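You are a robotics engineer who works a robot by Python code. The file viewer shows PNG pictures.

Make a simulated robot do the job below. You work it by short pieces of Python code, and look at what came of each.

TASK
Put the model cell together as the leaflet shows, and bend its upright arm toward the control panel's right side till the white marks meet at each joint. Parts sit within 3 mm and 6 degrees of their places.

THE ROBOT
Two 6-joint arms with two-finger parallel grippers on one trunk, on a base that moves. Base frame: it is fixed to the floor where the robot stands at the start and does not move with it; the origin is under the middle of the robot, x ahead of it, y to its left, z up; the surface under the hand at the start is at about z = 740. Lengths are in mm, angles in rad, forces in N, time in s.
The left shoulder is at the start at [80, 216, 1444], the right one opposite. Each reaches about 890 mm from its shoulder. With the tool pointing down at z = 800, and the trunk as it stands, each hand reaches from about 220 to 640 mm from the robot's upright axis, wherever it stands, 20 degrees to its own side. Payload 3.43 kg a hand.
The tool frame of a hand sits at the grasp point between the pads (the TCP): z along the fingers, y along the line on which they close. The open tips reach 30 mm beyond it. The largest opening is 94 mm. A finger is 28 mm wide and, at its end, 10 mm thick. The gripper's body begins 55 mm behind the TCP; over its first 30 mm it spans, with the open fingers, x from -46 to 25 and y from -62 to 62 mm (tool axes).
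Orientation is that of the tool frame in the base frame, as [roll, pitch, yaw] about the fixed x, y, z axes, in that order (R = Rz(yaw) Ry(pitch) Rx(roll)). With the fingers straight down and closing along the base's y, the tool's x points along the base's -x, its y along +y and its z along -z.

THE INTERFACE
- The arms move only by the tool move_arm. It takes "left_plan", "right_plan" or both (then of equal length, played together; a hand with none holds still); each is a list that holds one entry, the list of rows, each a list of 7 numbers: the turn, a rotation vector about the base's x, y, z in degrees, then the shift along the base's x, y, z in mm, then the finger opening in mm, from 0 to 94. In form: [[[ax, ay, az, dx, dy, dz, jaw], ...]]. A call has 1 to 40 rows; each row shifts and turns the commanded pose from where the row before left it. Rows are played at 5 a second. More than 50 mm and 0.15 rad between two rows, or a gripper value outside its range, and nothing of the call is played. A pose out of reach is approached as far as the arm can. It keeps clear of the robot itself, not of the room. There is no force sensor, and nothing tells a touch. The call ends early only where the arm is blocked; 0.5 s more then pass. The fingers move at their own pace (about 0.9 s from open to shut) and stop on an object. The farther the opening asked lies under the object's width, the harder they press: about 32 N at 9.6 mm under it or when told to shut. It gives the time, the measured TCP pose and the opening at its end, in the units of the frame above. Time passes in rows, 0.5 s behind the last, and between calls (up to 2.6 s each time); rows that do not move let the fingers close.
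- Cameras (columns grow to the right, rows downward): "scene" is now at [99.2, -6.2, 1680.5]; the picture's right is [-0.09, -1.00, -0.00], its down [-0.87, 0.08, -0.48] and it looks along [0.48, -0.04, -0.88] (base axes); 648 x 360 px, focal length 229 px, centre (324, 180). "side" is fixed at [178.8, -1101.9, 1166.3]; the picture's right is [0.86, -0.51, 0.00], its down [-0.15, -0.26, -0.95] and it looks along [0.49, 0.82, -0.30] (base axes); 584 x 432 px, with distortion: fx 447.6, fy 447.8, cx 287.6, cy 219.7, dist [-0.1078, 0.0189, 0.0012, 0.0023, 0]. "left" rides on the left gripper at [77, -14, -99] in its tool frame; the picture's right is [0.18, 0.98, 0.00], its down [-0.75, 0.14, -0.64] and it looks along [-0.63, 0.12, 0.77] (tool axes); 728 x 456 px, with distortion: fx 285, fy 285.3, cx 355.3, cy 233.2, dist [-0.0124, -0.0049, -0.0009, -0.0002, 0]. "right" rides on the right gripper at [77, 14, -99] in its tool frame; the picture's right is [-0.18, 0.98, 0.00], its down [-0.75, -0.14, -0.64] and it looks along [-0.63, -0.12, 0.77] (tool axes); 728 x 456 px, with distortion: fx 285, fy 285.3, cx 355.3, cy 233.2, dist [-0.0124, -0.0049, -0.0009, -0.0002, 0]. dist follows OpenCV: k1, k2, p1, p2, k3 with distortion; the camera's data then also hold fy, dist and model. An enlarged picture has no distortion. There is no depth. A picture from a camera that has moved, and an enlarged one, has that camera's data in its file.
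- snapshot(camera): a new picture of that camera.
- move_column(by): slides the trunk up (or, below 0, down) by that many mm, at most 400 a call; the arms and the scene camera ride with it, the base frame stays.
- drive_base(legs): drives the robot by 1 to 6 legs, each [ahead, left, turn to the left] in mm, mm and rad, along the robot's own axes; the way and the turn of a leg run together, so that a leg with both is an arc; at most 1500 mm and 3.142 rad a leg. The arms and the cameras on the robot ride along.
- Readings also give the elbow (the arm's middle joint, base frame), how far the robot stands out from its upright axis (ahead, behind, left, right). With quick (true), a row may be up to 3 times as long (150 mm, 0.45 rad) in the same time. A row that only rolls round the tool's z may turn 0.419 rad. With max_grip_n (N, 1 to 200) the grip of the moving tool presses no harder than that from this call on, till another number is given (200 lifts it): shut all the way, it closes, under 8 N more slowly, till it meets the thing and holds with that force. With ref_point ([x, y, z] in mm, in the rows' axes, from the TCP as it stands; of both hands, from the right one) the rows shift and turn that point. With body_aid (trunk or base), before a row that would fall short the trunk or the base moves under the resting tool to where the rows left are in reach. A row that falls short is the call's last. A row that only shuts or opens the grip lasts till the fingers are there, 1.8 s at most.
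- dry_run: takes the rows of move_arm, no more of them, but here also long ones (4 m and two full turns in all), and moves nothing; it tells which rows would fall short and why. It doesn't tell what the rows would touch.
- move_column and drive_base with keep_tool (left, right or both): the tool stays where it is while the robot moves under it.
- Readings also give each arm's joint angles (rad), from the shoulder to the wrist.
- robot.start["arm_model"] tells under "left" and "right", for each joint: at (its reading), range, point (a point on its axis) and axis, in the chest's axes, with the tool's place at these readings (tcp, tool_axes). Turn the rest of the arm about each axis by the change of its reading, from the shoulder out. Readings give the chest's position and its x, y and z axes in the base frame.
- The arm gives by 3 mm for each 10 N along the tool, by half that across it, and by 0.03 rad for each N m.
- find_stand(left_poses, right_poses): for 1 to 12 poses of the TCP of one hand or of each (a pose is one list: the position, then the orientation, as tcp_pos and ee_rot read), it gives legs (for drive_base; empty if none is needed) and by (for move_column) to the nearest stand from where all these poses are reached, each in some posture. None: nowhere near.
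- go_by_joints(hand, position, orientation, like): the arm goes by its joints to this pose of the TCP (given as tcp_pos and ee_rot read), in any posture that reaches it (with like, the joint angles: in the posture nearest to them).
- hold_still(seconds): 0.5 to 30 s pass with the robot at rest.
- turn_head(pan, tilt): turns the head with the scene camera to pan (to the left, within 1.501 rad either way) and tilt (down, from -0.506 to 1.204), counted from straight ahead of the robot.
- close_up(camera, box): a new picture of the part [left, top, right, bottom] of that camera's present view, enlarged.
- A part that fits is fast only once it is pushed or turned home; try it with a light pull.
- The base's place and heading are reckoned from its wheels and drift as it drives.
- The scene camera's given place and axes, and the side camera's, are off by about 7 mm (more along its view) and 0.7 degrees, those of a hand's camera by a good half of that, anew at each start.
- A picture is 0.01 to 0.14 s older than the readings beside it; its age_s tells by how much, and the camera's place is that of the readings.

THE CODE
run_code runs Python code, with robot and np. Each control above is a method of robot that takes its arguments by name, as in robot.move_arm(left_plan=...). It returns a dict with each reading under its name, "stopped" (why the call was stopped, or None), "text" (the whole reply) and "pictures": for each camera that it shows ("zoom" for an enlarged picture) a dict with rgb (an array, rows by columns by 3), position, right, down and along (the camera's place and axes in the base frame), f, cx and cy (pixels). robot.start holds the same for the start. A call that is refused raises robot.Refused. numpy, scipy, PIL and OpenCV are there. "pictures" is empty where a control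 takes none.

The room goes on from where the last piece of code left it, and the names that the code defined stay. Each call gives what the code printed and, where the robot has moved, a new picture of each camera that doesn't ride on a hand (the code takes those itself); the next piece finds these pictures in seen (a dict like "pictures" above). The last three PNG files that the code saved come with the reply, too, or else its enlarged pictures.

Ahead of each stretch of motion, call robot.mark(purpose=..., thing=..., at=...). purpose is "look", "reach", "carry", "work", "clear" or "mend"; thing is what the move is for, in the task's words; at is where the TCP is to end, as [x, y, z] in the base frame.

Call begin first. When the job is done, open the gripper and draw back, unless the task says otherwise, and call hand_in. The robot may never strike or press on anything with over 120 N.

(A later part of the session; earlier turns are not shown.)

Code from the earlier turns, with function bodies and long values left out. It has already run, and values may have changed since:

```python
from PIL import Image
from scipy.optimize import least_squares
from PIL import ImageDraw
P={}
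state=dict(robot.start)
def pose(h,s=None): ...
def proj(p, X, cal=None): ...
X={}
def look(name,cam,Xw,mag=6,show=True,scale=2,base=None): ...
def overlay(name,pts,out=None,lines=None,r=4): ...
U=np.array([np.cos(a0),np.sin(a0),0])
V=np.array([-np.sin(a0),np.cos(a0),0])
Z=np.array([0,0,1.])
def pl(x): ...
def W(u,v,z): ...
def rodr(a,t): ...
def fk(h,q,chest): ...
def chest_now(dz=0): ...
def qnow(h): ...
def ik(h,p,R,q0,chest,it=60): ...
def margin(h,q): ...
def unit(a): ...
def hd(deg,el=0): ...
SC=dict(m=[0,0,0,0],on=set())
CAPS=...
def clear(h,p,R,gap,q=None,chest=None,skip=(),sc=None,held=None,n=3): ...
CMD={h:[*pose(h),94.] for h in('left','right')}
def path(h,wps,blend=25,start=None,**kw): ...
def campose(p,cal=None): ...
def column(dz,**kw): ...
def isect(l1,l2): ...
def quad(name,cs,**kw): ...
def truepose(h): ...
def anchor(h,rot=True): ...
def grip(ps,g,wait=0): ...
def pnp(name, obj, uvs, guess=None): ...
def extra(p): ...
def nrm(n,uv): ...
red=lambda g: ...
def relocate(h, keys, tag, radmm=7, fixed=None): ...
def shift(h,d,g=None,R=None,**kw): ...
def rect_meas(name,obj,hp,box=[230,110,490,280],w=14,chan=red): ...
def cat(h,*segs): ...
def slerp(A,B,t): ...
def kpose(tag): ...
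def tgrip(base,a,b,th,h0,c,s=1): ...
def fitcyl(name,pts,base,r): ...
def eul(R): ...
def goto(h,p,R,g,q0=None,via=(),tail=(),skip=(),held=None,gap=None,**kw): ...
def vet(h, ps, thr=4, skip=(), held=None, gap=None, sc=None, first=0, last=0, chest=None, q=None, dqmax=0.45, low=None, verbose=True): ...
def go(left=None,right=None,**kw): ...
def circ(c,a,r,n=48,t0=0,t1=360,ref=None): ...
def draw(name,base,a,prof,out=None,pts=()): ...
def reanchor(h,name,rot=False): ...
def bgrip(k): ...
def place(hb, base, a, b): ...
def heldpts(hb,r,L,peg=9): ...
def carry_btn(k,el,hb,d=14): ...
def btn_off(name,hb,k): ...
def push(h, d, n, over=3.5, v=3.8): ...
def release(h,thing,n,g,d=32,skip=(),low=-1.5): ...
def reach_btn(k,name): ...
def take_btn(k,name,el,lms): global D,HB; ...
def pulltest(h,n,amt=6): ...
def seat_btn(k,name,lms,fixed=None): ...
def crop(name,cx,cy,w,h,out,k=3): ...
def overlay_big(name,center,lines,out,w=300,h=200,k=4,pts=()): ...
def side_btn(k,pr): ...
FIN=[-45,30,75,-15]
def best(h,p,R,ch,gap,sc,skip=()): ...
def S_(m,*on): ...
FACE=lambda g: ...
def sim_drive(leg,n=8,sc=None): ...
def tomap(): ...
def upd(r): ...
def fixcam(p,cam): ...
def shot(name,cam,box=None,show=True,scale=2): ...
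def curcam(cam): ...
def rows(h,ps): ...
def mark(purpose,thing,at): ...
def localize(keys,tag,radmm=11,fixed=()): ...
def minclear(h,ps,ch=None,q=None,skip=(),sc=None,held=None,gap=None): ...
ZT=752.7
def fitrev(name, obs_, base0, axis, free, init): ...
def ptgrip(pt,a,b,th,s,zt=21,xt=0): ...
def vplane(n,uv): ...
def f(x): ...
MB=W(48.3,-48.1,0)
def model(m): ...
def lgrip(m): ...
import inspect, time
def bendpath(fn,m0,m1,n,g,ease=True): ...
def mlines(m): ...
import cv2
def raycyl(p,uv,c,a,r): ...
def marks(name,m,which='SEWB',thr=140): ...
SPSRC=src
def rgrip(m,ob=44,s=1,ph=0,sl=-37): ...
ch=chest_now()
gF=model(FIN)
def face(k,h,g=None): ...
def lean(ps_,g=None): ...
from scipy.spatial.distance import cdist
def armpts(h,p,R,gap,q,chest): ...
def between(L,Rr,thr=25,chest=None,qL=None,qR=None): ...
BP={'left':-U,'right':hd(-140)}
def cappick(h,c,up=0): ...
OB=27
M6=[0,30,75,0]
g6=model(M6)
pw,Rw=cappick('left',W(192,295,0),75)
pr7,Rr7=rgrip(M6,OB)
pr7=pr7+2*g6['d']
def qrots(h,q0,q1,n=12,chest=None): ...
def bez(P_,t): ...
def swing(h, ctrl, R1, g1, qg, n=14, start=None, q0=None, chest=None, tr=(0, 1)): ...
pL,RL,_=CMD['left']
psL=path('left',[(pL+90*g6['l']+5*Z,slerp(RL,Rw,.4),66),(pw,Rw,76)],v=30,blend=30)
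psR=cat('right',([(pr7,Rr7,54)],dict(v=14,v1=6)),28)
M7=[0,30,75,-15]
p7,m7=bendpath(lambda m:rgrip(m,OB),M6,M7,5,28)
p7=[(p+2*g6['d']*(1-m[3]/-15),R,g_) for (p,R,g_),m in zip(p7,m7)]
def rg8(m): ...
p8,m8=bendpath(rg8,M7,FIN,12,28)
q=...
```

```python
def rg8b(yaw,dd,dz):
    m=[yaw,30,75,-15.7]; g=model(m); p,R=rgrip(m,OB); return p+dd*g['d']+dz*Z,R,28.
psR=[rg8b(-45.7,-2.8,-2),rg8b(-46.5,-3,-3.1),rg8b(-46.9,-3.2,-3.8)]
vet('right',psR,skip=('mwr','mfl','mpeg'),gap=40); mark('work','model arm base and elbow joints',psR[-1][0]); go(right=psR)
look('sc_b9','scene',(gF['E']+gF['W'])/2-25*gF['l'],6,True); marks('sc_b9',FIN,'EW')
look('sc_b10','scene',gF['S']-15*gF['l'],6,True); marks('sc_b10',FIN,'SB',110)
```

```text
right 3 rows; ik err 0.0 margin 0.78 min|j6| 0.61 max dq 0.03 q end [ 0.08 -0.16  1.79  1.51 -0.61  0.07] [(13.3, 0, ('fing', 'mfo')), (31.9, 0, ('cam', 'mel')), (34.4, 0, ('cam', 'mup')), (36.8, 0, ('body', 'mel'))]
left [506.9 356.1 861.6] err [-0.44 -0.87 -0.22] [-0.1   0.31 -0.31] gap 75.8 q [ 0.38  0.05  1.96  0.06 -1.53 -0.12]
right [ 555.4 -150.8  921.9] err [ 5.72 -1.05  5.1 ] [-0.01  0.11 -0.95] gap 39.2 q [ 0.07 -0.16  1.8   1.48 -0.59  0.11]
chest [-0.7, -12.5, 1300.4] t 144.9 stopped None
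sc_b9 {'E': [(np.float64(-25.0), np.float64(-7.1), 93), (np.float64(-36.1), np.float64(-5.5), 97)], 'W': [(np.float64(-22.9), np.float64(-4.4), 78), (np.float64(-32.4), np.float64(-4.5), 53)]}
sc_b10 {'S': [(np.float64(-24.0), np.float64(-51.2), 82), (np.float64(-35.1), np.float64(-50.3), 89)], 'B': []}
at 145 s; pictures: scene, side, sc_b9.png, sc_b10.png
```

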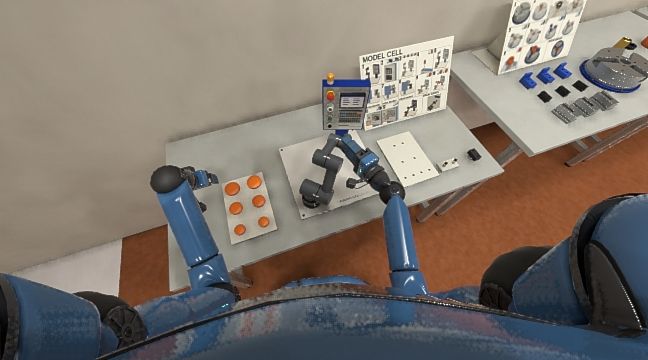

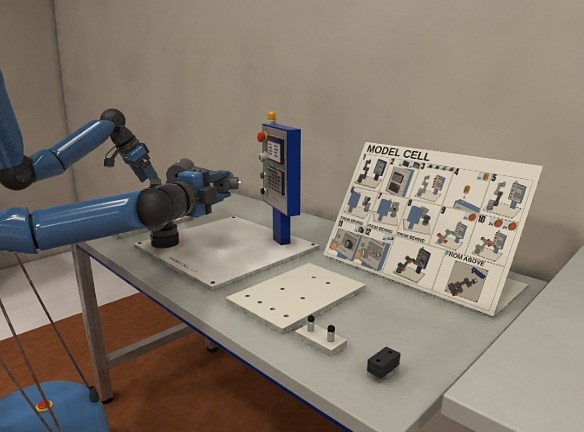

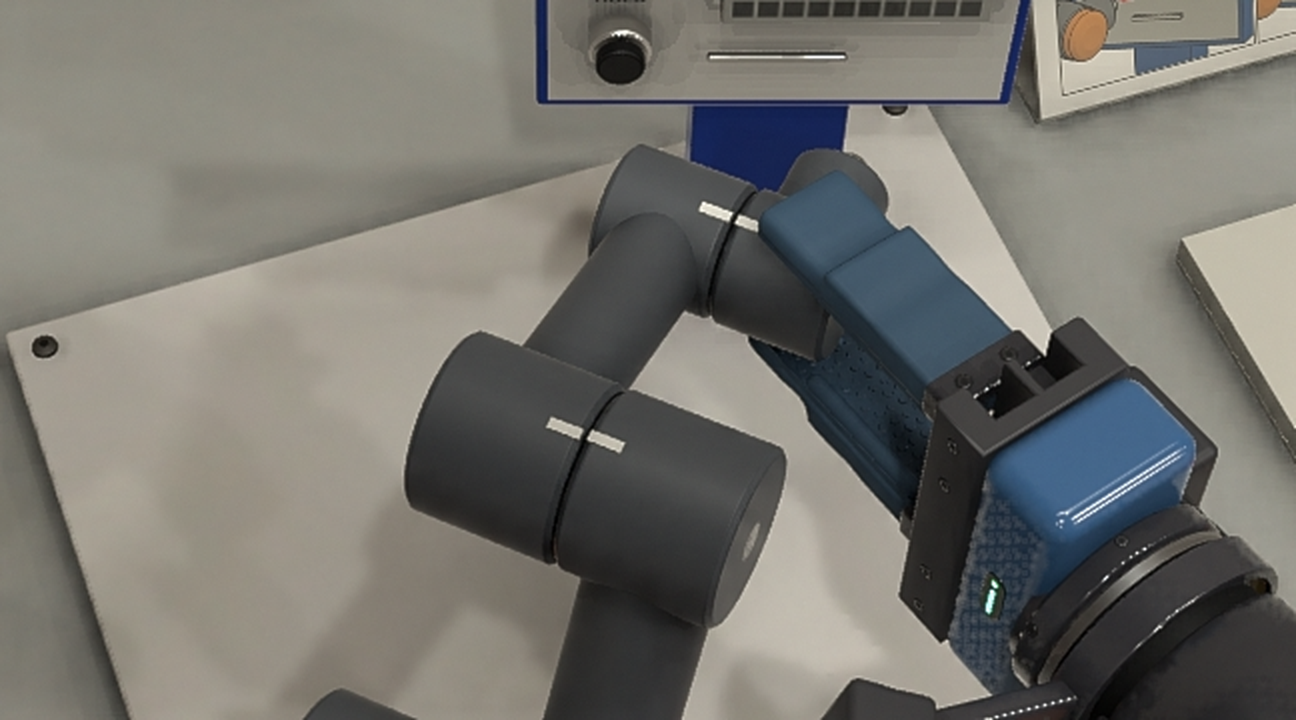

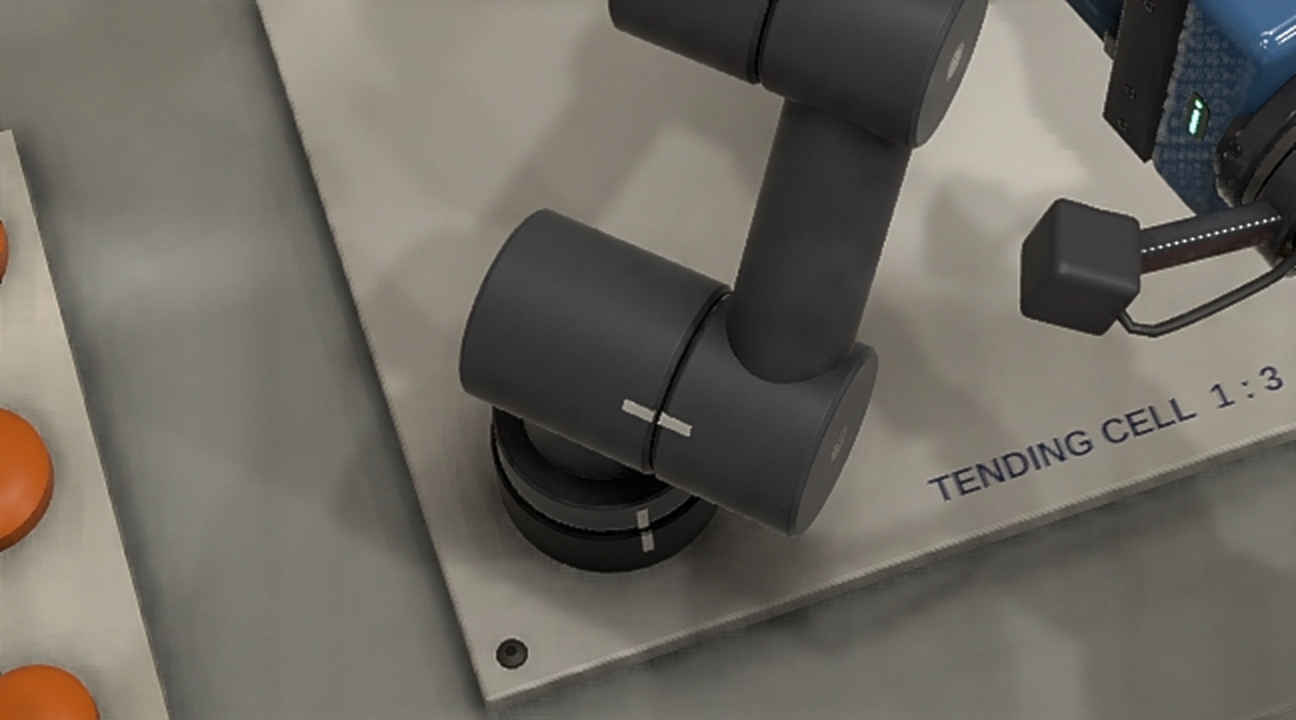

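```python
def basemarks(name,thr=80):
    p=P[name]; gl=p['rgb'].astype(float).min(2); n,lab,st,ce=cv2.connectedComponentsWithStats((gl>thr).astype(np.uint8)); o=[]
    for i in range(1,n):
        if 12<st[i,4]<300:
            for r_ in(34.,36.):
                x=raycyl(p,(ce[i]+.5)*p['scale'],MB,Z,r_)
                if x is not None and 760<x[2]<800: o.append((r_,round(x[2],1),round(np.degrees(np.arctan2((x-MB)@-V,(x-MB)@-U)),1)))
    print(name,o)
basemarks('sc_b8'); basemarks('sc_b10')
p,R,_=CMD['right']; pn_=pose('right')[0]+np.array([0,.5,-.3]); Rn_=rodr(Z,np.radians(-.7))@R
psR=[((p+pn_)/2,slerp(R,Rn_,.5),28.),(pn_,Rn_,28.),(pn_,Rn_,58.)]+path('right',[(pn_-45*Rn_[:,2],Rn_,60)],start=(pn_,Rn_,58.),v=20,v1=10)
vet('right',psR[2:],first=2); mark('clear','model arm',psR[-1][0]); go(right=psR)
look('sc_b11','scene',(gF['E']+gF['W'])/2-25*gF['l'],6,True); marks('sc_b11',FIN,'EW')
look('sc_b12','scene',gF['S']-15*gF['l'],6,False); marks('sc_b12',FIN,'SB',110); basemarks('sc_b12')
shot('r22','right',None,False); overlay('r22',[],'r22',mlines(FIN)[2:])
```

```text
sc_b8 [(34.0, np.float64(786.5), np.float64(2.2)), (36.0, np.float64(791.4), np.float64(1.2)), (34.0, np.float64(767.6), np.float64(1.2)), (36.0, np.float64(772.6), np.float64(0.3))]
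sc_b10 [(34.0, np.float64(786.9), np.float64(-0.6)), (36.0, np.float64(791.7), np.float64(-1.3)), (34.0, np.float64(768.4), np.float64(0.7)), (36.0, np.float64(773.4), np.float64(-0.2))]
right 4 rows; ik err 0.0 margin 0.69 min|j6| 0.59 max dq 0.04 q end [ 0.17 -0.25  1.88  1.52 -0.69  0.07] [(8.0, 0, ('fing', 'mwr')), (12.9, 0, ('fing', 'mfl')), (22.0, 0, ('fing', 'mfo')), (27.9, 0, ('cam', 'mel'))]
left [505.7 356.8 861.9] err [-1.64 -0.17  0.08] [-0.09  0.25 -0.26] gap 75.8 q [ 0.38  0.05  1.96  0.06 -1.53 -0.12]
right [ 516.6 -170.9  922.2] err [0.36 1.57 0.85] [-0.03  0.16 -0.13] gap 60.4 q [ 0.16 -0.25  1.88  1.5  -0.68  0.09]
chest [-1.9, -12.2, 1299.6] t 147.6 stopped None
sc_b11 {'E': [(np.float64(-25.2), np.float64(-7.1), 94), (np.float64(-36.3), np.float64(-5.8), 97)], 'W': [(np.float64(-23.4), np.float64(-5.6), 81), (np.float64(-34.4), np.float64(-5.7), 82)]}
sc_b12 {'S': [(np.float64(-24.1), np.float64(-51.4), 84), (np.float64(-35.2), np.float64(-50.6), 85)], 'B': []}
sc_b12 [(34.0, np.float64(787.3), np.float64(-0.8)), (36.0, np.float64(792.1), np.float64(-1.5)), (34.0, np.float64(767.6), np.float64(0.9)), (36.0, np.float64(772.6), np.float64(0.0))]
at 148 s; pictures: scene, side, sc_b11.png, r22.png
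```

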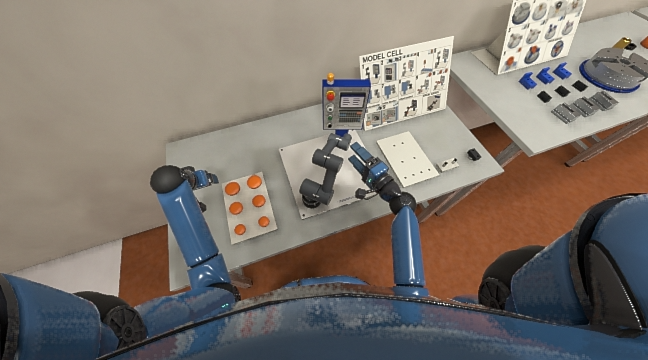

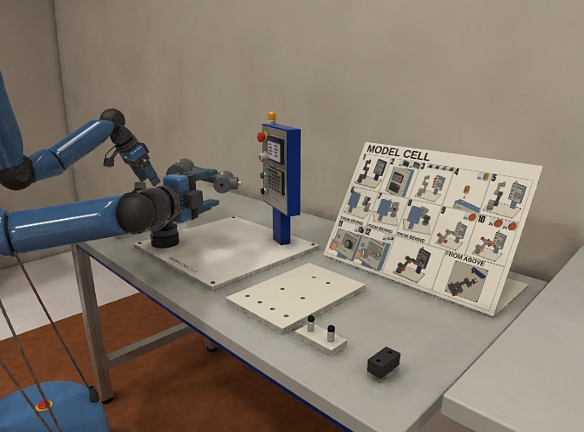

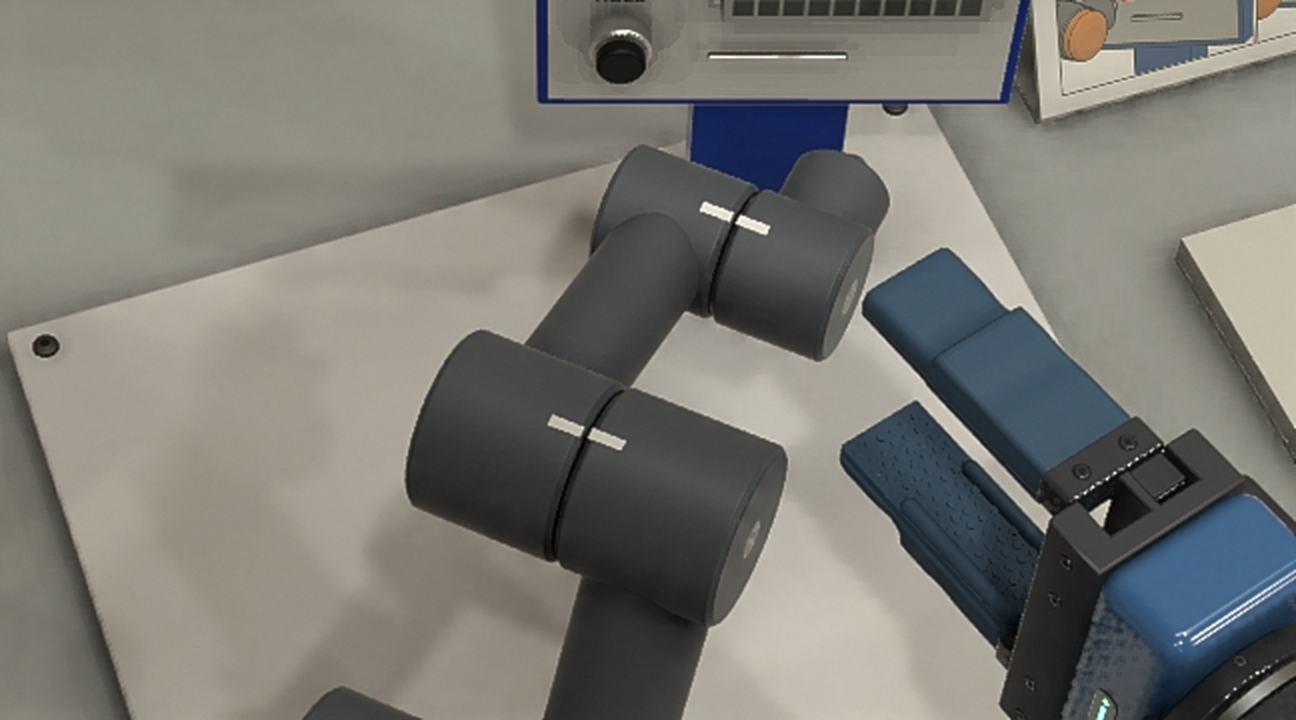

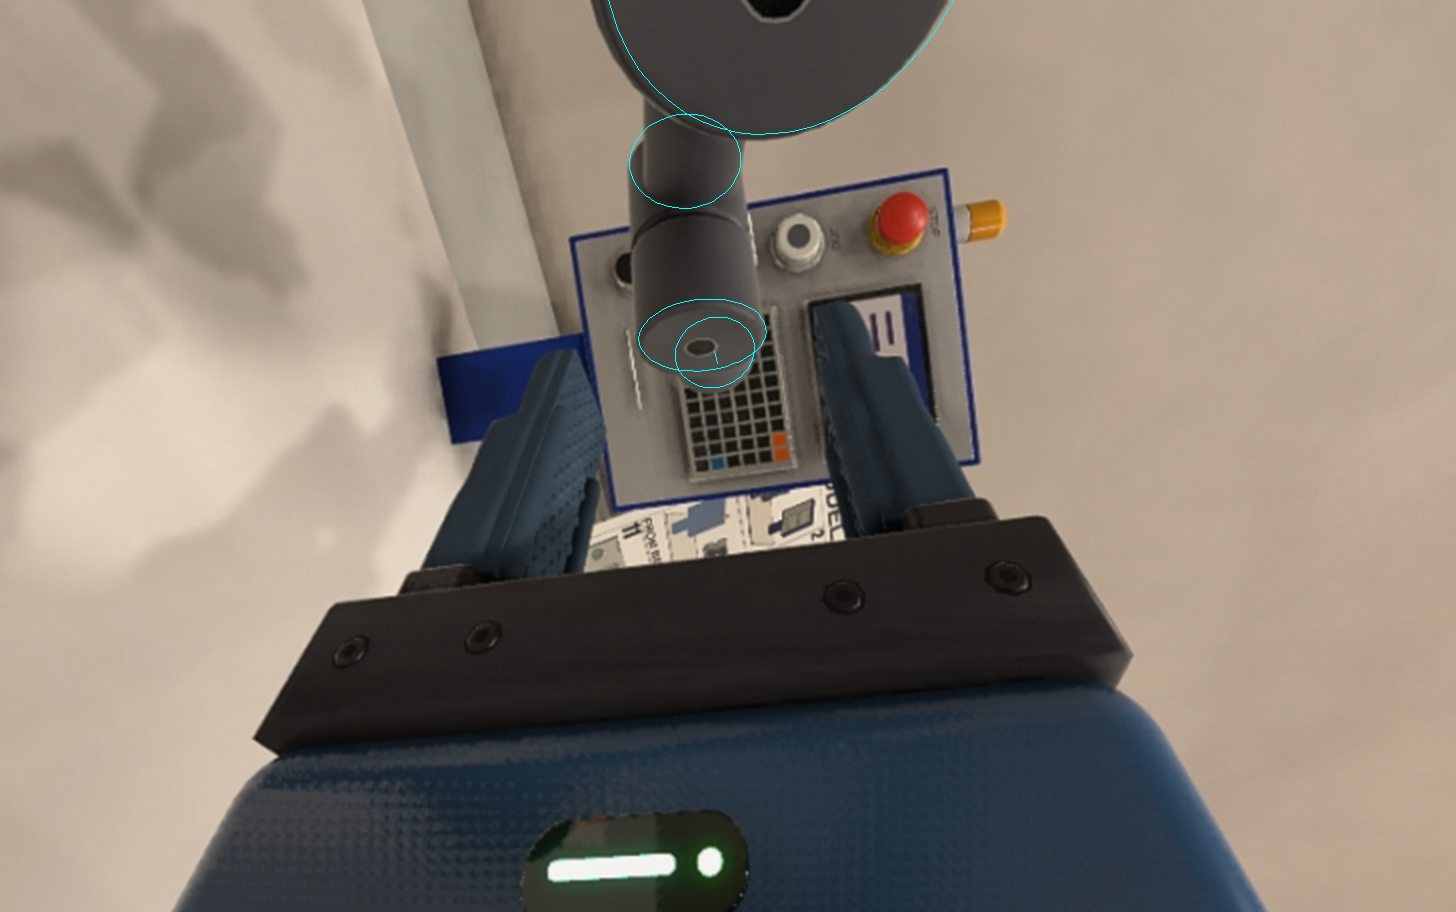

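```python
print(list(X.keys()))
look('sc_c0','scene',W(108,182,755),4.3,False)
overlay('sc_c0',[],'sc_c0',[circ(W(u,v,ZT+z),Z,r_) for u,v,r_ in CAPS.values() for z in(0,7)])
```

```text
['scrL', 'scrR', 'keyL', 'keyR', 'h1', 'h2', 'h3', 'h4', 'sFL', 'sFR', 'sBL', 'peg', 'pTFR', 'pTBR', 'pTFL', 'pBFR', 'pBFL', 'red', 'scrnFR', 'scrnFL', 'kFL', 'kFR', 'kBR', 'kBL', 'nFL', 'nFR', 'nBR', 'nBL', 'trFR', 'bred', 'bsil', 'bgrn', 'bblk', 'pin1', 'ptFR', 'ptFL', 'blkH1', 'blkH2', 'pin2', 'lTL', 'lTR', 'lBL', 'lBR', 'wFL', 'wFR', 'wBR', 'wBL', 't1', 't2', 'fsTL', 'fsTR', 'fsBR', 'fsBL', 'fkTL', 'fkTR', 'fkBR', 'fkBL', 't3', 't4', 'bred0', 'bsil0', 'bgrn0', 'bblk0', 'dot', 'swT', 'swB', 'sBR', 'sTRf', 'sTRb']
at 148 s; pictures: sc_c0.png
```

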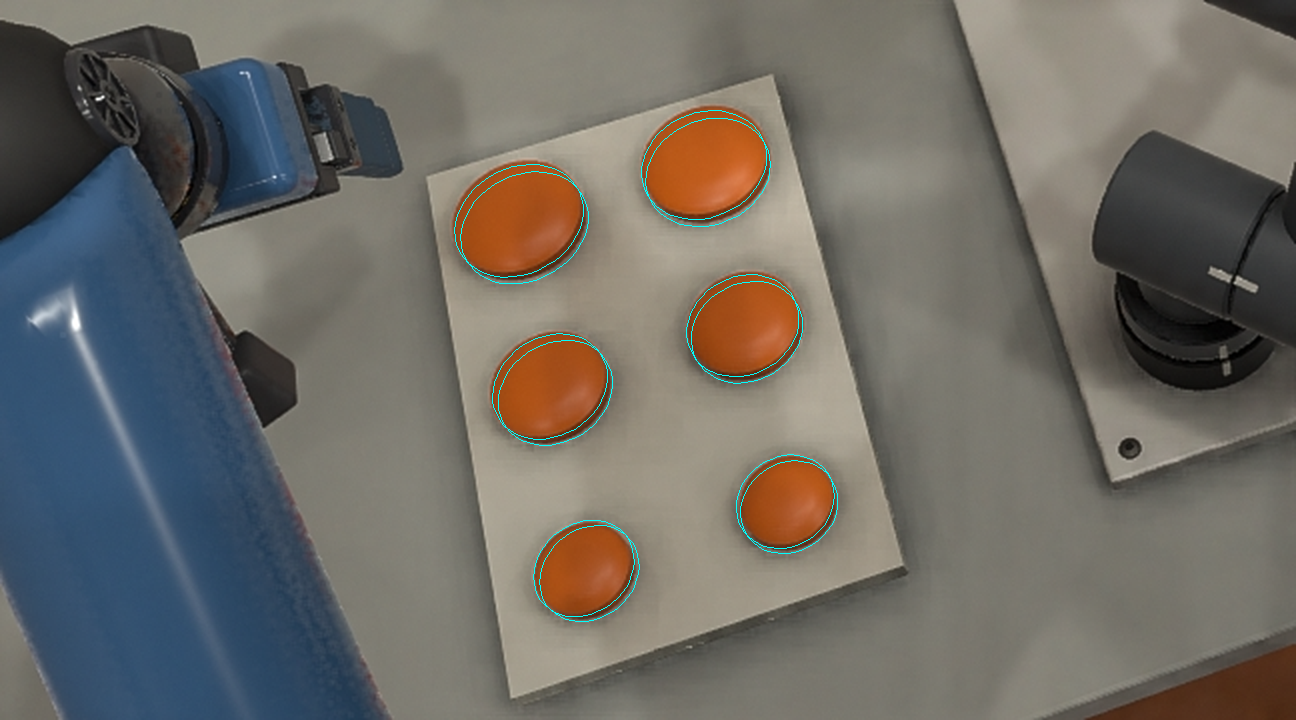

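```python
from scipy.spatial import ConvexHull
def oedge(name,center,rad,k=3,excl=True):
    # sub-pixel outline of the orange blob near a point; (scaled picture coordinates)
    p=P[name]; s=p['scale']; im=p['rgb'].astype(np.float32)
    im=cv2.resize(im,None,fx=k,fy=k,interpolation=cv2.INTER_CUBIC); R_,G_,B_=im[...,0],im[...,1],im[...,2]
    sc_=cv2.GaussianBlur((R_-B_)/(R_+G_+B_+25),(0,0),k*.4); uv=proj(p,center); x0,y0=np.clip((uv/s*k).astype(int),0,[im.shape[1]-1,im.shape[0]-1])
    m=(sc_>.30).astype(np.uint8); m=cv2.morphologyEx(m,cv2.MORPH_OPEN,np.ones((k+2,k+2),np.uint8)); n,lab=cv2.connectedComponents(m)
    ys,xs=np.nonzero(m); i=np.argmin((xs-x0)**2+(ys-y0)**2); m=(lab==lab[ys[i],xs[i]]).astype(np.uint8)
    c=max(cv2.findContours(m,cv2.RETR_EXTERNAL,cv2.CHAIN_APPROX_NONE)[0],key=len)[:,0].astype(float)
    from scipy.ndimage import map_coordinates,gaussian_filter1d
    cs=gaussian_filter1d(c,3*k,axis=0,mode='wrap'); t=np.roll(cs,-1,0)-np.roll(cs,1,0); t/=np.linalg.norm(t,axis=1)[:,None]+1e-9; nrm=np.c_[-t[:,1],t[:,0]]
    if ((cs-cs.mean(0))*nrm).sum()<0: nrm=-nrm
    out=[]; ts=np.arange(-4*k,4*k+1)*1.
    for a,nn in zip(cs[::2*k],nrm[::2*k]):
        q=a+ts[:,None]*nn
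        if q.min()<2 or q[:,0].max()>im.shape[1]-3 or q[:,1].max()>im.shape[0]-3: continue
        col=np.stack([map_coordinates(im[...,j],[q[:,1],q[:,0]],order=1) for j in range(3)],1); ci,co=col[:k].mean(0),col[-k:].mean(0)
        if excl and co[2]>co[0]*1.08+3: continue
        if np.linalg.norm(ci-co)<25: continue
        w=(col-co)@(ci-co)/((ci-co)@(ci-co)); j=np.nonzero((w[:-1]>=.5)&(w[1:]<.5))[0]
        if not len(j): continue
        j=j[np.argmin(abs(j-4*k))]; tt=ts[j]+(w[j]-.5)/(w[j]-w[j+1]); out.append((a+tt*nn+.5)/k*s)
    return np.array(out)
def ring(c,a,r,n=72):
    e1=unit(np.cross(a,[.3,.5,.8])); e2=np.cross(a,e1); t=np.arange(n)/n*2*np.pi; return c+r*(np.outer(np.cos(t),e1)+np.outer(np.sin(t),e2))
def capmesh(c,a,r,hr=7,hd_=4): return np.vstack([ring(c,a,r),ring(c+hr*a,a,r)]+[ring(c+(hr+hd_*(1-f*f))*a,a,r*f,48) for f in(.9,.75,.6,.4,.2)])
def hulld(name,pts3,uv):
    p=P[name]; und=lambda q:q
    q=proj(p,pts3); eq=ConvexHull(q).equations; c,R=campose(p); dep=(pts3.mean(0)-c)@R[:,2]
    return (uv@eq[:,:2].T+eq[:,2]).max(1)/p['scale']/p['f']*dep
def showfit(name,uv,pts3,out):
    p=P[name]; im=Image.fromarray(p['rgb']); im=im.resize((im.width*p['scale'],im.height*p['scale']),Image.LANCZOS); d=ImageDraw.Draw(im)
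    for P3 in (pts3 if isinstance(pts3,list) else [pts3]):
        q=proj(p,P3); v=q[ConvexHull(q).vertices]; d.line([tuple(a) for a in np.vstack([v,v[:1]])],fill=(0,255,255))
    for a in uv: d.point(tuple(a),fill=(0,255,0)); d.point((a[0]+1,a[1]),fill=(0,255,0))
    im.save(out+'.png')
CP={k:W(u,v,ZT) for k,(u,v,r_) in CAPS.items()}
E_={('sc_c0',k):oedge('sc_c0',CP[k]+8*Z,CAPS[k][2]) for k in CP}
for k in('E2','W1'): E_[('sd_b3',k)]=oedge('sd_b3',CP[k]+5*Z,CAPS[k][2])
overlay('sd_b3',{k:CP[k]+7*Z for k in CP},'t1')
for (n,k),uv in E_.items():
    if n=='sc_c0':
        s=least_squares(lambda x:hulld(n,capmesh(CP[k]+[x[0],x[1],0],Z,x[2]),uv),[0,0,CAPS[k][2]],loss='soft_l1',f_scale=.2,diff_step=None,x_scale=1)
        c=CP[k]+[s.x[0],s.x[1],0]; print(n,k,len(uv),pl(c).round(2),s.x[2].round(2),np.abs(s.fun).mean().round(2))
    else:
        s=least_squares(lambda x:hulld(n,capmesh(CP[k]+[x[0],x[1],0],Z,x[2],x[3],x[4]),uv),[0,0,CAPS[k][2],7,4],loss='soft_l1',f_scale=.2)
        c=CP[k]+[s.x[0],s.x[1],0]; print(n,k,len(uv),pl(c).round(2),s.x[2:].round(2),np.abs(s.fun).mean().round(2))
```

```text
sc_c0 S1 85 [194.19 139.94 752.7 ] 28.04 0.2
sc_c0 S2 87 [194.18 223.98 752.7 ] 28.07 0.19
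sc_c0 E1 77 [109.24 139.96 752.7 ] 23.99 0.17
sc_c0 E2 79 [109.15 224.03 752.7 ] 24.04 0.16
sc_c0 W1 65 [ 24.26 140.03 752.7 ] 18.92 0.13
sc_c0 W2 67 [ 24.17 224.09 752.7 ] 19.01 0.13
sd_b3 E2 112 [108.36 225.16 752.7 ] [23.55 10.59  5.89] 0.15
sd_b3 W1 75 [ 23.52 141.56 752.7 ] [18.95 10.39  5.2 ] 0.1
at 148 s; pictures: t1.png
```

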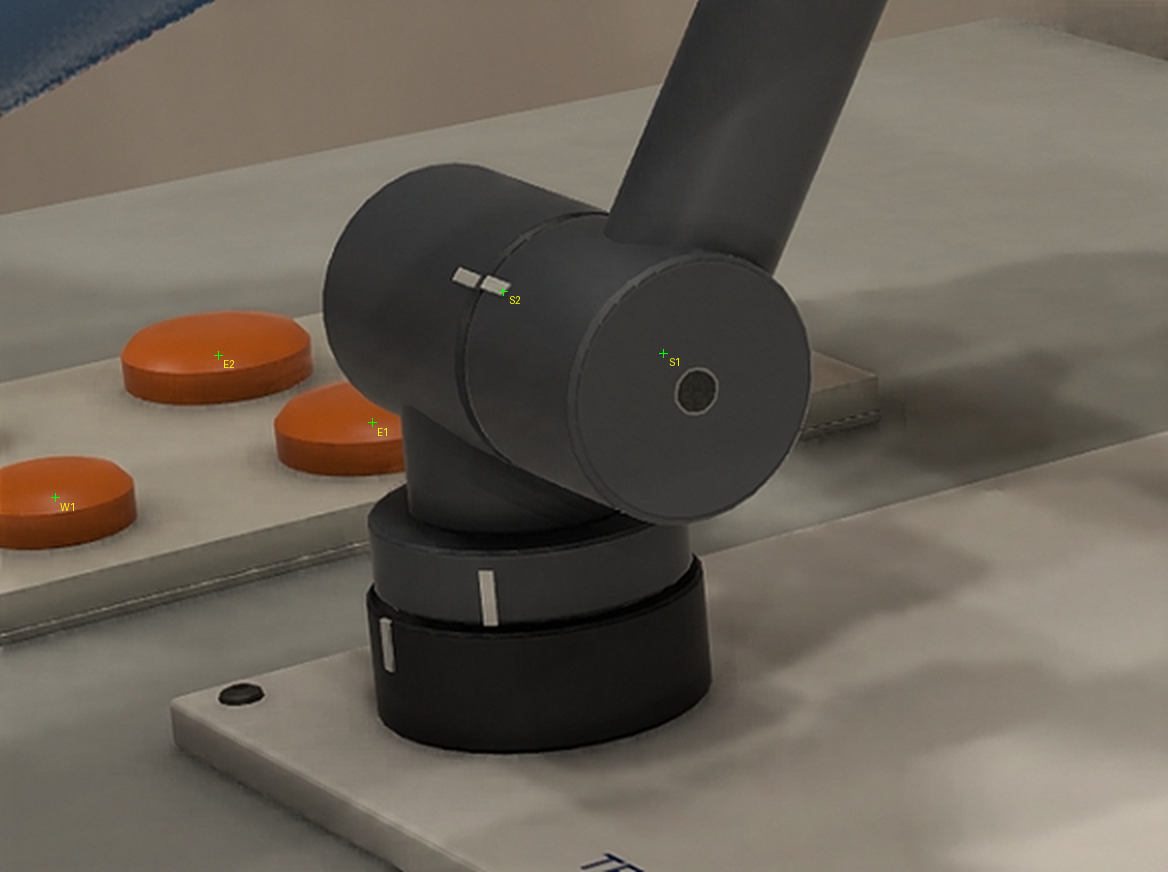

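```python
CAPS={'S1':(194.2,140,28),'S2':(194.2,224,28),'E1':(109.2,140,24),'E2':(109.2,224,24),'W1':(24.2,140,19),'W2':(24.2,224,19)}
CP={k:W(u,v,ZT) for k,(u,v,r_) in CAPS.items()}; RC={'S':28,'E':24,'W':19}
SPSRC=SPSRC.replace("W(u,v,762)","W(u,v,765)").replace("+10*('cap","+13*('cap"); exec(SPSRC)
SC['m']=[-45.6,30.8,73.7,-15.1]; gF=model(SC['m'])
for bdeg in(-165,-140,-115,-90):
  for k in('S1','E1','W1'):
    p,R=tgrip(CP[k],Z,hd(bdeg),25,1.2,3,1); q,e=ik('right',p,R,[.5,.3,1.4,.3,-1,0],ch)
    print(bdeg,k,round(e,1),q.round(2),round(margin('right',q).min(),2),clear('right',p,R,2*CAPS[k][2]+16,q,ch,skip=(('fing','ctray'),('fing',k)),n=2))
for k in 'SEW':
  for psi in(15,30,45):
    c,a=face(k,'right'); p,R=tgrip(c,a,lean(psi),25,1.2,3,1); q,e=ik('right',p,R,[0,0,1.7,1.5,-.7,.4],ch)
    print(k,psi,round(e,1),q.round(2),round(margin('right',q).min(),2),clear('right',p,R,2*RC[k],q,ch,skip=(('fing','msh'),('fing','mel'),('fing','mwr')),n=2))
```

```text
-165 S1 0.0 [-0.82  0.67  0.81 -0.25 -1.11  0.62] 0.77 [(10.0, 'fing', 'S2'), (13.8, 'fing', 'table')]
-165 E1 0.0 [-0.91  0.41  1.25 -0.27 -1.31  0.67] 0.7 [(13.8, 'fing', 'table'), (18.0, 'fing', 'E2')]
-165 W1 0.0 [-1.03  0.22  1.53 -0.3  -1.43  0.76] 0.58 [(13.8, 'fing', 'table'), (28.0, 'fing', 'W2')]
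-140 S1 0.0 [-0.76  0.62  0.9  -0.02 -1.08  0.06] 0.87 [(5.0, 'fing', 'S2'), (13.8, 'fing', 'table')]
-140 E1 0.0 [-0.84  0.36  1.32 -0.06 -1.25  0.14] 0.76 [(12.6, 'fing', 'E2'), (13.8, 'fing', 'table')]
-140 W1 0.0 [-0.95  0.17  1.6  -0.11 -1.34  0.25] 0.67 [(13.8, 'fing', 'table'), (22.2, 'fing', 'W2')]
-115 S1 0.0 [-0.69  0.65  0.84  0.21 -1.1  -0.51] 0.8 [(13.8, 'fing', 'table'), (15.6, 'fing', 'S2')]
-115 E1 0.0 [-0.76  0.38  1.3   0.16 -1.27 -0.4 ] 0.74 [(11.6, 'fing', 'S1'), (13.8, 'fing', 'table')]
-115 W1 0.0 [-0.86  0.17  1.6   0.12 -1.34 -0.28] 0.66 [(13.8, 'fing', 'table'), (18.8, 'fing', 'E1')]
-90 S1 0.0 [-0.64  0.79  0.58  0.39 -1.13 -1.06] 0.54 [(13.8, 'fing', 'table'), (14.3, 'fing', 'E1')]
-90 E1 0.0 [-0.7   0.45  1.18  0.34 -1.36 -0.91] 0.65 [(8.9, 'cam', 'msh'), (12.5, 'fing', 'S1')]
-90 W1 0.0 [-0.78  0.22  1.52  0.31 -1.44 -0.79] 0.57 [(13.8, 'fing', 'table'), (21.5, 'fing', 'E1')]
S 15 0.0 [-0.09 -0.52  1.88  1.73 -0.52 -0.01] 0.63 [(4.7, 'fing', 'mup'), (40.5, 'body', 'table')]
S 30 0.0 [-0.06 -0.52  1.95  1.4  -0.58  0.54] 0.62 [(2.4, 'fing', 'mup'), (42.0, 'fing', 'mbase')]
S 45 0.0 [-0.01 -0.5   2.    1.19 -0.72  0.98] 0.57 [(2.4, 'fing', 'mup'), (43.8, 'fing', 'mbase')]
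E 15 0.0 [ 0.09 -0.41  2.15  1.21 -0.75  0.62] 0.41 [(2.3, 'fing', 'mup'), (52.5, 'fing', 'mfo')]
E 30 0.0 [ 0.11 -0.38  2.2   1.05 -0.88  1.01] 0.36 [(2.3, 'fing', 'mup'), (52.4, 'fing', 'mfo')]
E 45 0.0 [ 0.14 -0.33  2.23  0.98 -1.04  1.34] 0.34 [(3.9, 'fing', 'mup'), (51.9, 'fing', 'mfo')]
W 15 0.0 [ 0.2  -0.14  1.85  1.29 -0.84  0.53] 0.72 [(11.2, 'fing', 'mfl'), (29.2, 'fing', 'mpeg')]
W 30 0.0 [ 0.21 -0.11  1.89  1.14 -0.95  0.92] 0.67 [(10.4, 'fing', 'mfl'), (26.3, 'fing', 'mpeg')]
W 45 0.0 [ 0.22 -0.07  1.91  1.05 -1.08  1.24] 0.66 [(8.5, 'fing', 'mfl'), (23.8, 'fing', 'mpeg')]
at 148 s; pictures: none, as the robot has not moved
```

```python
BP['right']=-U; PSI={'left':22,'right':25}
def tocap(h,k,ctrl,up=32,qg=None,v=45,tr=(0,1),start=None):
    p,R=cappick(h,CP[k],up); g_=2*CAPS[k][2]+15
    w=swing(h,list(ctrl)+[p+45*Z,p],R,g_,qg,start=start,tr=tr); return path(h,w,blend=15,v=v,start=start)
psR=tocap('right','S1',[np.array([430,-200,940.]),np.array([370,-20,1010.]),np.array([470,170,930.])],qg=[-.8,.6,.8,-.2,-1.1,.6],tr=(0,.92))
vet('right',psR,thr=12); between(None,psR)
for a in psR[::3]: print(np.round(a[0]),np.round(a[1][:,2],2))
```

```text
right 16 rows; ik err 0.0 margin 0.29 min|j6| 0.75 max dq 0.22 q end [-0.82  0.65  0.94 -0.25 -1.23  0.61] [(-14.4, 5, ('fing', 'mup')), (-3.0, 3, ('fing', 'mel')), (18.2, 6, ('body', 'mel')), (20.9, 7, ('body', 'mup'))]
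Traceback (most recent call last):
  File "code116", line 6, in <module>
    vet('right',psR,thr=12); between(None,psR)
    ~~~^^^^^^^^^^^^^^^^^^^^
  File "code56", line 15, in vet
    assert em<.6 and mm>.01 and dqm<dqmax and not bad,('path refused',em,mm,dqm,bad[:6])
           ^^^^^^^^^^^^^^^^^^^^^^^^^^^^^^^^^^^^^^^^^^
AssertionError: ('path refused', np.float64(0.01989946067016035), np.float64(0.2852027416244587), np.float64(0.2150291592919924), [(2, 'fing', 'mel', 9.3), (3, 'fing', 'mel', -3.0), (3, 'fing', 'mel', 1.5), (4, 'fing', 'mup', 0.2), (4, 'fing', 'mel', 4.8), (4, 'fing', 'mel', -0.4)])
at 148 s; pictures: none, as the robot has not moved
```

```python
from scipy.optimize import minimize
def autow(h,end,R1,g1,qg,ex,en,init,want=30,held=None,gap=None,skip=(),sc=None,start=None,q0=None,other=None,chest=None,nfev=25,tr=(0,.92),mwant=.15,n=14):
    # ex/en: vectors that give the first and last control points; the middle ones are optimised
    chest=chest or chest_now(); st=start or CMD[h]; qa=ik(h,st[0],st[1],qnow(h) if q0 is None else q0,chest)[0]; qb,e=ik(h,end,R1,qg,chest); assert e<.5,e
    ts=np.arange(1,n+1)/n; ss=np.clip((ts-tr[0])/(tr[1]-tr[0]),0,1); Rs=[R1 if s==1 else fk(h,qa+s*(qb-qa),chest)[1] for s in ss]; gs=st[2]+ts*(g1-st[2])
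    def cl(p,R,g,q):
        d=clear(h,p,R,gap or g,q,chest,skip,sc,held,n=1)[0][0]
        if other is not None: A,ra=armpts(h,p,R,gap or g,q,chest); d=min(d,(cdist(A,other[0])-ra[:,None]-other[1][None]).min()-10)
        return d
    c0,c1=cl(st[0],st[1],st[2],qa),cl(end,R1,g1,qb); wants=np.minimum(want,np.minimum(c0+ts*n*6,c1+(1-ts)*n*6))
    m0=min(margin(h,qa).min(),margin(h,qb).min(),mwant)
    def pts(x): C=[st[0],st[0]+ex]+list(x.reshape(-1,3))+[end+en,end]; return np.array([bez(C,t) for t in ts]),C
    def f(x):
        Pn,C=pts(x); q=qa; r=[]
        for p,R,g,wn in zip(Pn[:-1],Rs,gs,wants):
            q,e=ik(h,p,R,q,chest,12); r+=[max(0,wn-cl(p,R,g,q)),max(0,m0-margin(h,q).min())*200+e]
        return np.r_[r,.04*np.diff(np.array(C),axis=0).ravel()]
    s=least_squares(f,np.array(init,float).ravel(),diff_step=None,x_scale=50,max_nfev=nfev,jac=lambda x:(lambda f0:np.array([(f(x+3*e_)-f0)/3 for e_ in np.eye(len(x))]).T)(f(x)),xtol=1e-3,ftol=1e-2)
    Pn,C=pts(s.x); print('autow',s.x.round(),'viol',s.fun[:2*(n-1)].max().round(1),'len',np.linalg.norm(np.diff(np.vstack([st[0],Pn]),axis=0),axis=1).sum().round())
    return [(p,R,g) for p,R,g in zip(Pn,Rs,gs)]
t0=time.time()
p,R=cappick('right',CP['S1'],32)
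w=autow('right',p,R,71,[-.8,.6,.8,-.2,-1.1,.6],-50*CMD['right'][1][:,2]+15*Z,50*Z,[[380,-200,1000],[330,0,1060]])
psR=path('right',w,blend=15,v=45); print(time.time()-t0)
vet('right',psR,thr=12); between(None,psR)
for a in psR[::3]: print(np.round(a[0]),np.round(a[1][:,2],2))
```

```text
autow [ 315. -192.  986.  312.   -6. 1000.] viol 3.0 len 570.0
8.930448055267334
right 18 rows; ik err 0.0 margin 0.14 min|j6| 0.76 max dq 0.24 q end [-0.82  0.65  0.94 -0.25 -1.23  0.61] [(22.1, 17, ('fing', 'S1')), (23.3, 17, ('fing', 'S2')), (23.5, 11, ('fing', 'msh')), (23.8, 9, ('fing', 'mup'))]
between arms 32 at row 17
[ 510. -174.  923.] [ 0.85  0.52 -0.02]
[ 453. -176.  942.] [ 0.7   0.67 -0.25]
[ 395. -123.  960.] [ 0.49  0.69 -0.53]
[403.  -7. 946.] [ 0.34  0.54 -0.77]
[461. 104. 906.] [ 0.32  0.34 -0.88]
[532. 190. 847.] [ 0.4   0.13 -0.91]
at 148 s; pictures: none, as the robot has not moved
```

```python
def dry(**kw):
    n=max(len(p) for p in kw.values()); r=robot.dry_run(**{h+'_plan':[rows(h,list(p)+[p[-1]]*(n-len(p)))] for h,p in kw.items()}); print(r['text'][:400]); return r
r=dry(right=psR)
```

```text
every row is in reach
at 148 s; pictures: scene, side
```

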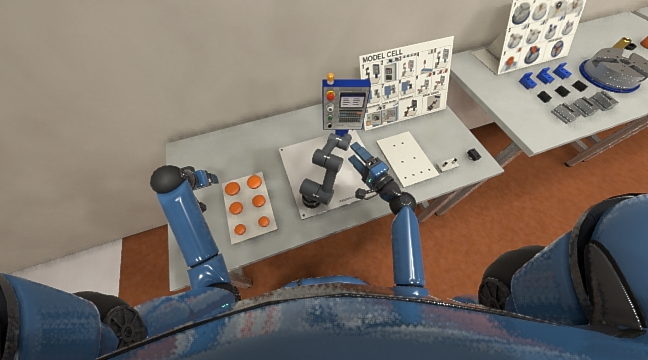

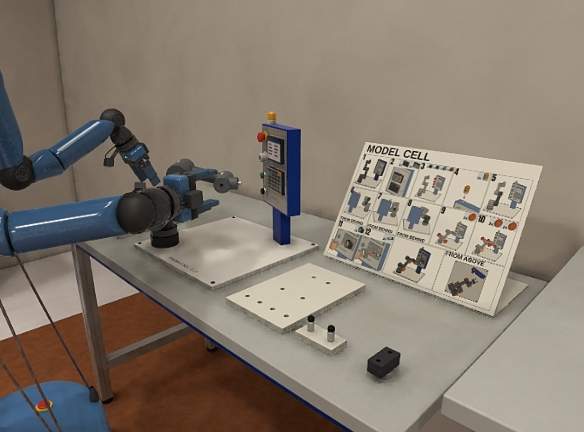

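```python
psR=path('right',w,blend=15,v=38)
vet('right',psR,thr=12); mark('reach','large orange cap',cappick('right',CP['S1'])[0]); go(right=psR)
shot('r23','right',None,False); overlay('r23',[],'r23',[circ(CP['S1']+z*Z,Z,28) for z in(0,8)])
look('sd_m0','side',gF['E']+20*gF['d']-45*Z-60*gF['l'],3.6,False); overlay('sd_m0',[],'sd_m0',mlines(SC['m']))
```

```text
right 20 rows; ik err 0.0 margin 0.14 min|j6| 0.76 max dq 0.23 q end [-0.82  0.65  0.94 -0.25 -1.23  0.61] [(22.1, 19, ('fing', 'S1')), (23.2, 13, ('fing', 'msh')), (23.3, 19, ('fing', 'S2')), (23.5, 10, ('fing', 'mup'))]
left [505.8 357.  861.7] err [-1.54  0.03 -0.12] [-0.09  0.25 -0.26] gap 75.8 q [ 0.38  0.05  1.96  0.06 -1.53 -0.12]
right [549.  208.8 817.8] err [ 0.04  1.19 -1.08] [-0.04 -0.17 -0.11] gap 70.0 q [-0.82  0.65  0.94 -0.25 -1.23  0.62]
chest [-1.8, -12.0, 1299.6] t 152.5 stopped None
at 153 s; pictures: scene, side, r23.png, sd_m0.png
```

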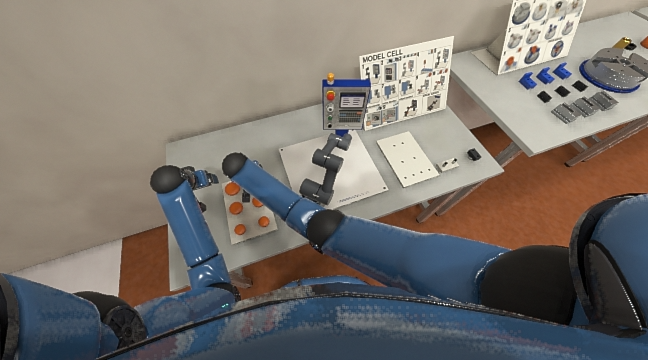

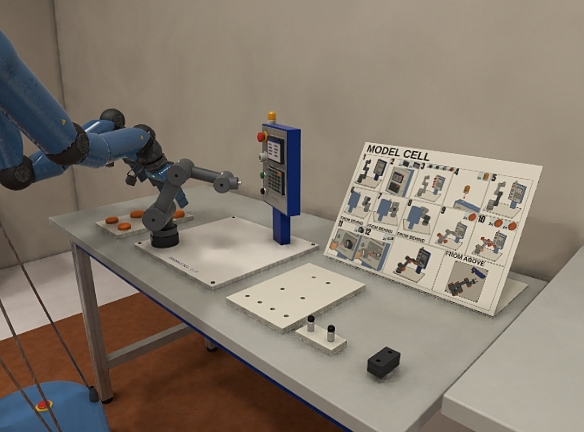

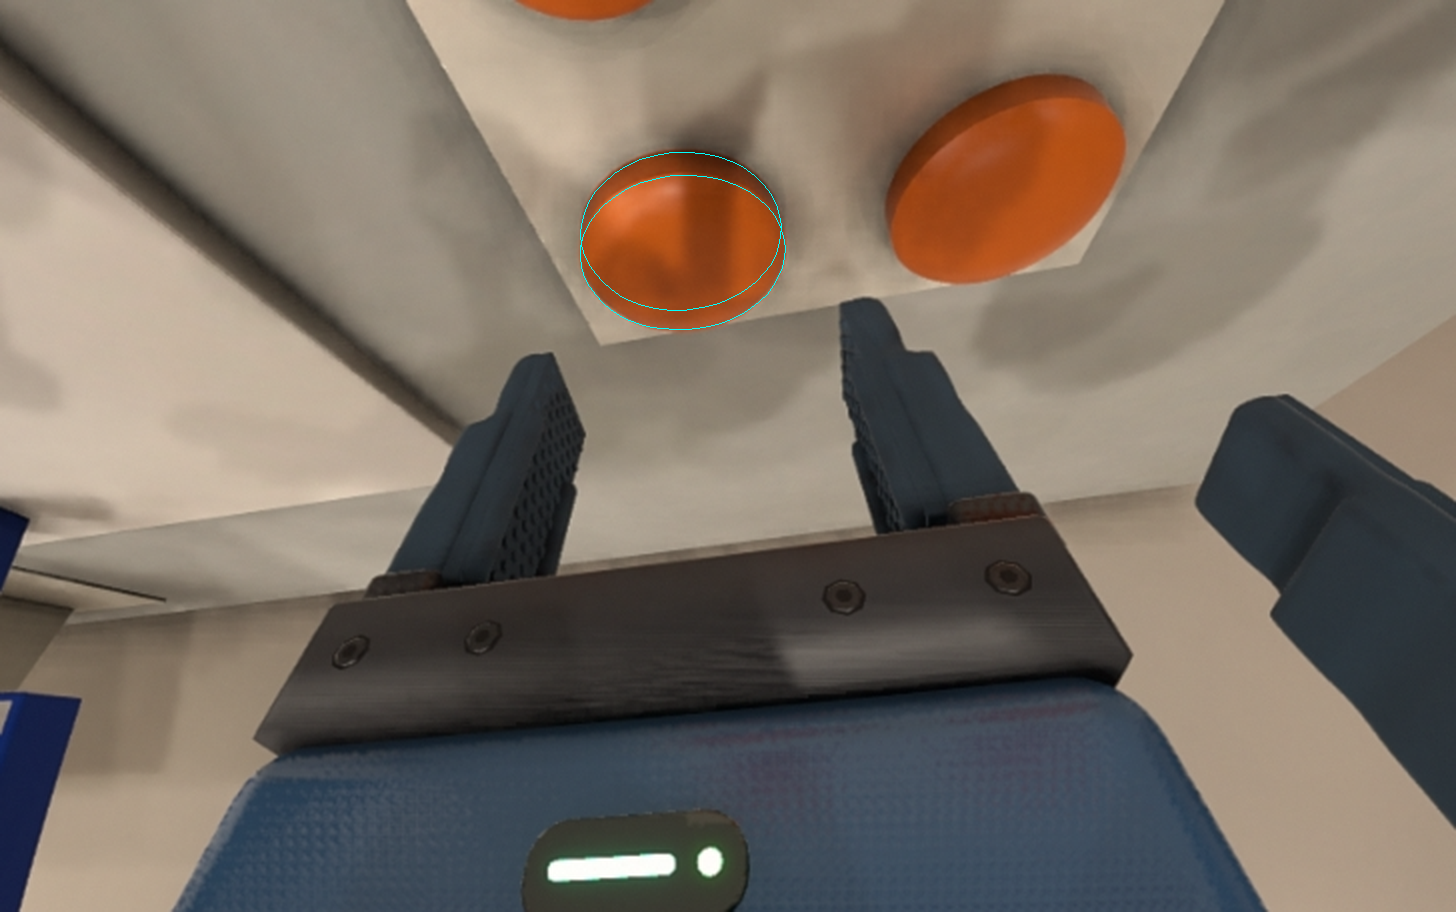

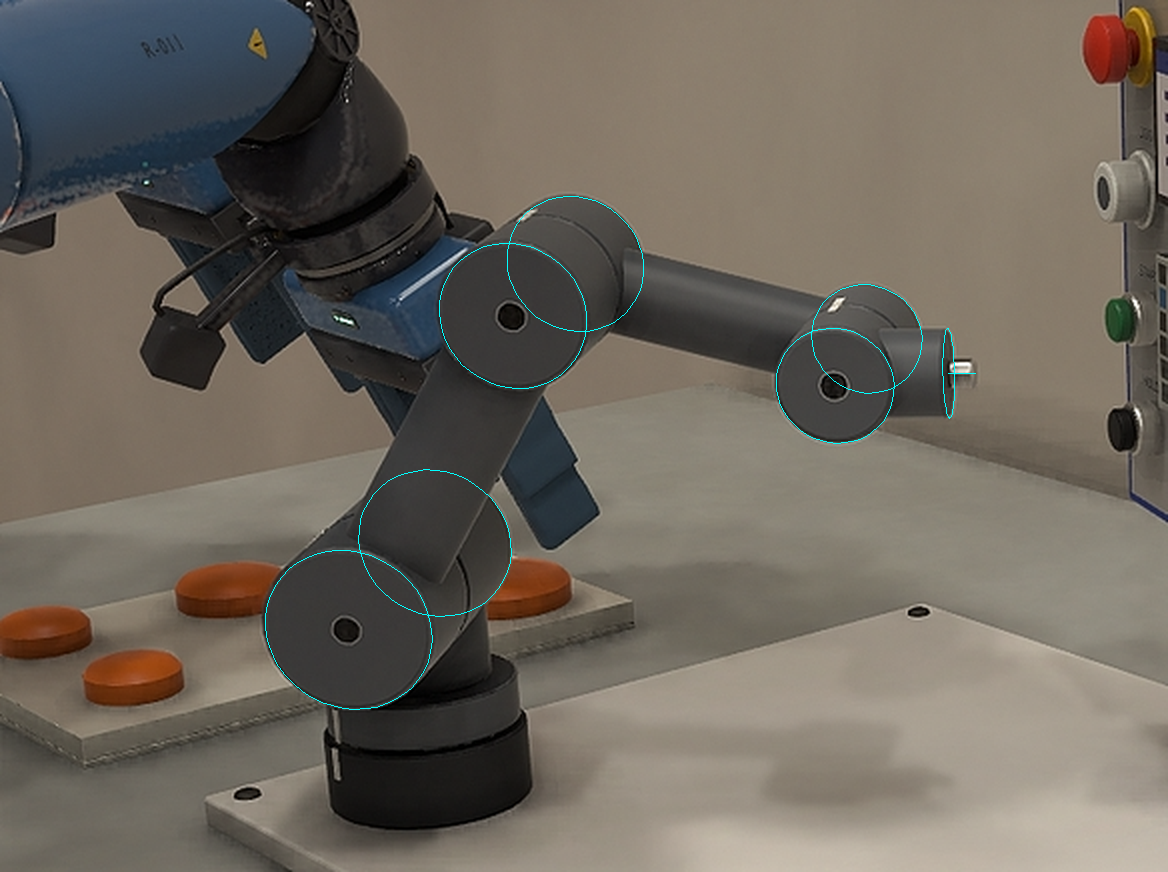

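```python
look('rS1','right',CP['S1']+5*Z,4,True); look('rS2','right',CP['S2']+5*Z,3,False); look('lS1','left',CP['S1']+5*Z,3,False); look('lS2','left',CP['S2']+5*Z,3,False)
look('sd_c1','side',W(50,182,756),6,True)
def capmesh(c,a,r,hr=8,H=5,pw=2.):
    return np.vstack([ring(c,a,r),ring(c+hr*a,a,r)]+[ring(c+(hr+H*(1-f**pw))*a,a,r*f,60) for f in(.96,.9,.82,.72,.6,.45,.25)])
OBS=[('rS1','S1'),('rS2','S2'),('lS1','S1'),('lS2','S2'),('sd_c1','W1'),('sd_c1','W2'),('sd_b3','E2')]+[('sc_c0',k) for k in CP]
EE={o:oedge(o[0],CP[o[1]]+6*Z,0) for o in OBS}
for o in OBS[:7]:
    n,k=o; uv=EE[o]
    s=least_squares(lambda x:hulld(n,capmesh(CP[k]+[x[0],x[1],0],Z,x[2],8,x[3],x[4]),uv),[0,0,CAPS[k][2],5,2.],loss='soft_l1',f_scale=.15,bounds=([-9,-9,10,0,1.2],[9,9,40,12,8]))
    print(o,len(uv),pl(CP[k]+[s.x[0],s.x[1],0]).round(2),s.x[2:].round(2),np.abs(s.fun).mean().round(3))
```

```text
('rS1', 'S1') 516 [193.33 140.17 752.7 ] [27.98  8.15  5.56] 0.142
('rS2', 'S2') 432 [193.66 224.26 752.7 ] [27.98  6.95  7.04] 0.128
('lS1', 'S1') 249 [193.91 140.1  752.7 ] [27.59  8.29  8.  ] 0.219
('lS2', 'S2') 320 [194.4  224.04 752.7 ] [28.16  8.41  5.22] 0.099
('sd_c1', 'W1') 99 [ 23.77 141.85 752.7 ] [18.79  5.34  8.  ] 0.082
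('sd_c1', 'W2') 95 [ 23.8  226.07 752.7 ] [18.84  5.41  7.03] 0.104
('sd_b3', 'E2') 112 [108.51 225.45 752.7 ] [23.75  5.8   8.  ] 0.157
at 153 s; pictures: rS1.png, sd_c1.png
```

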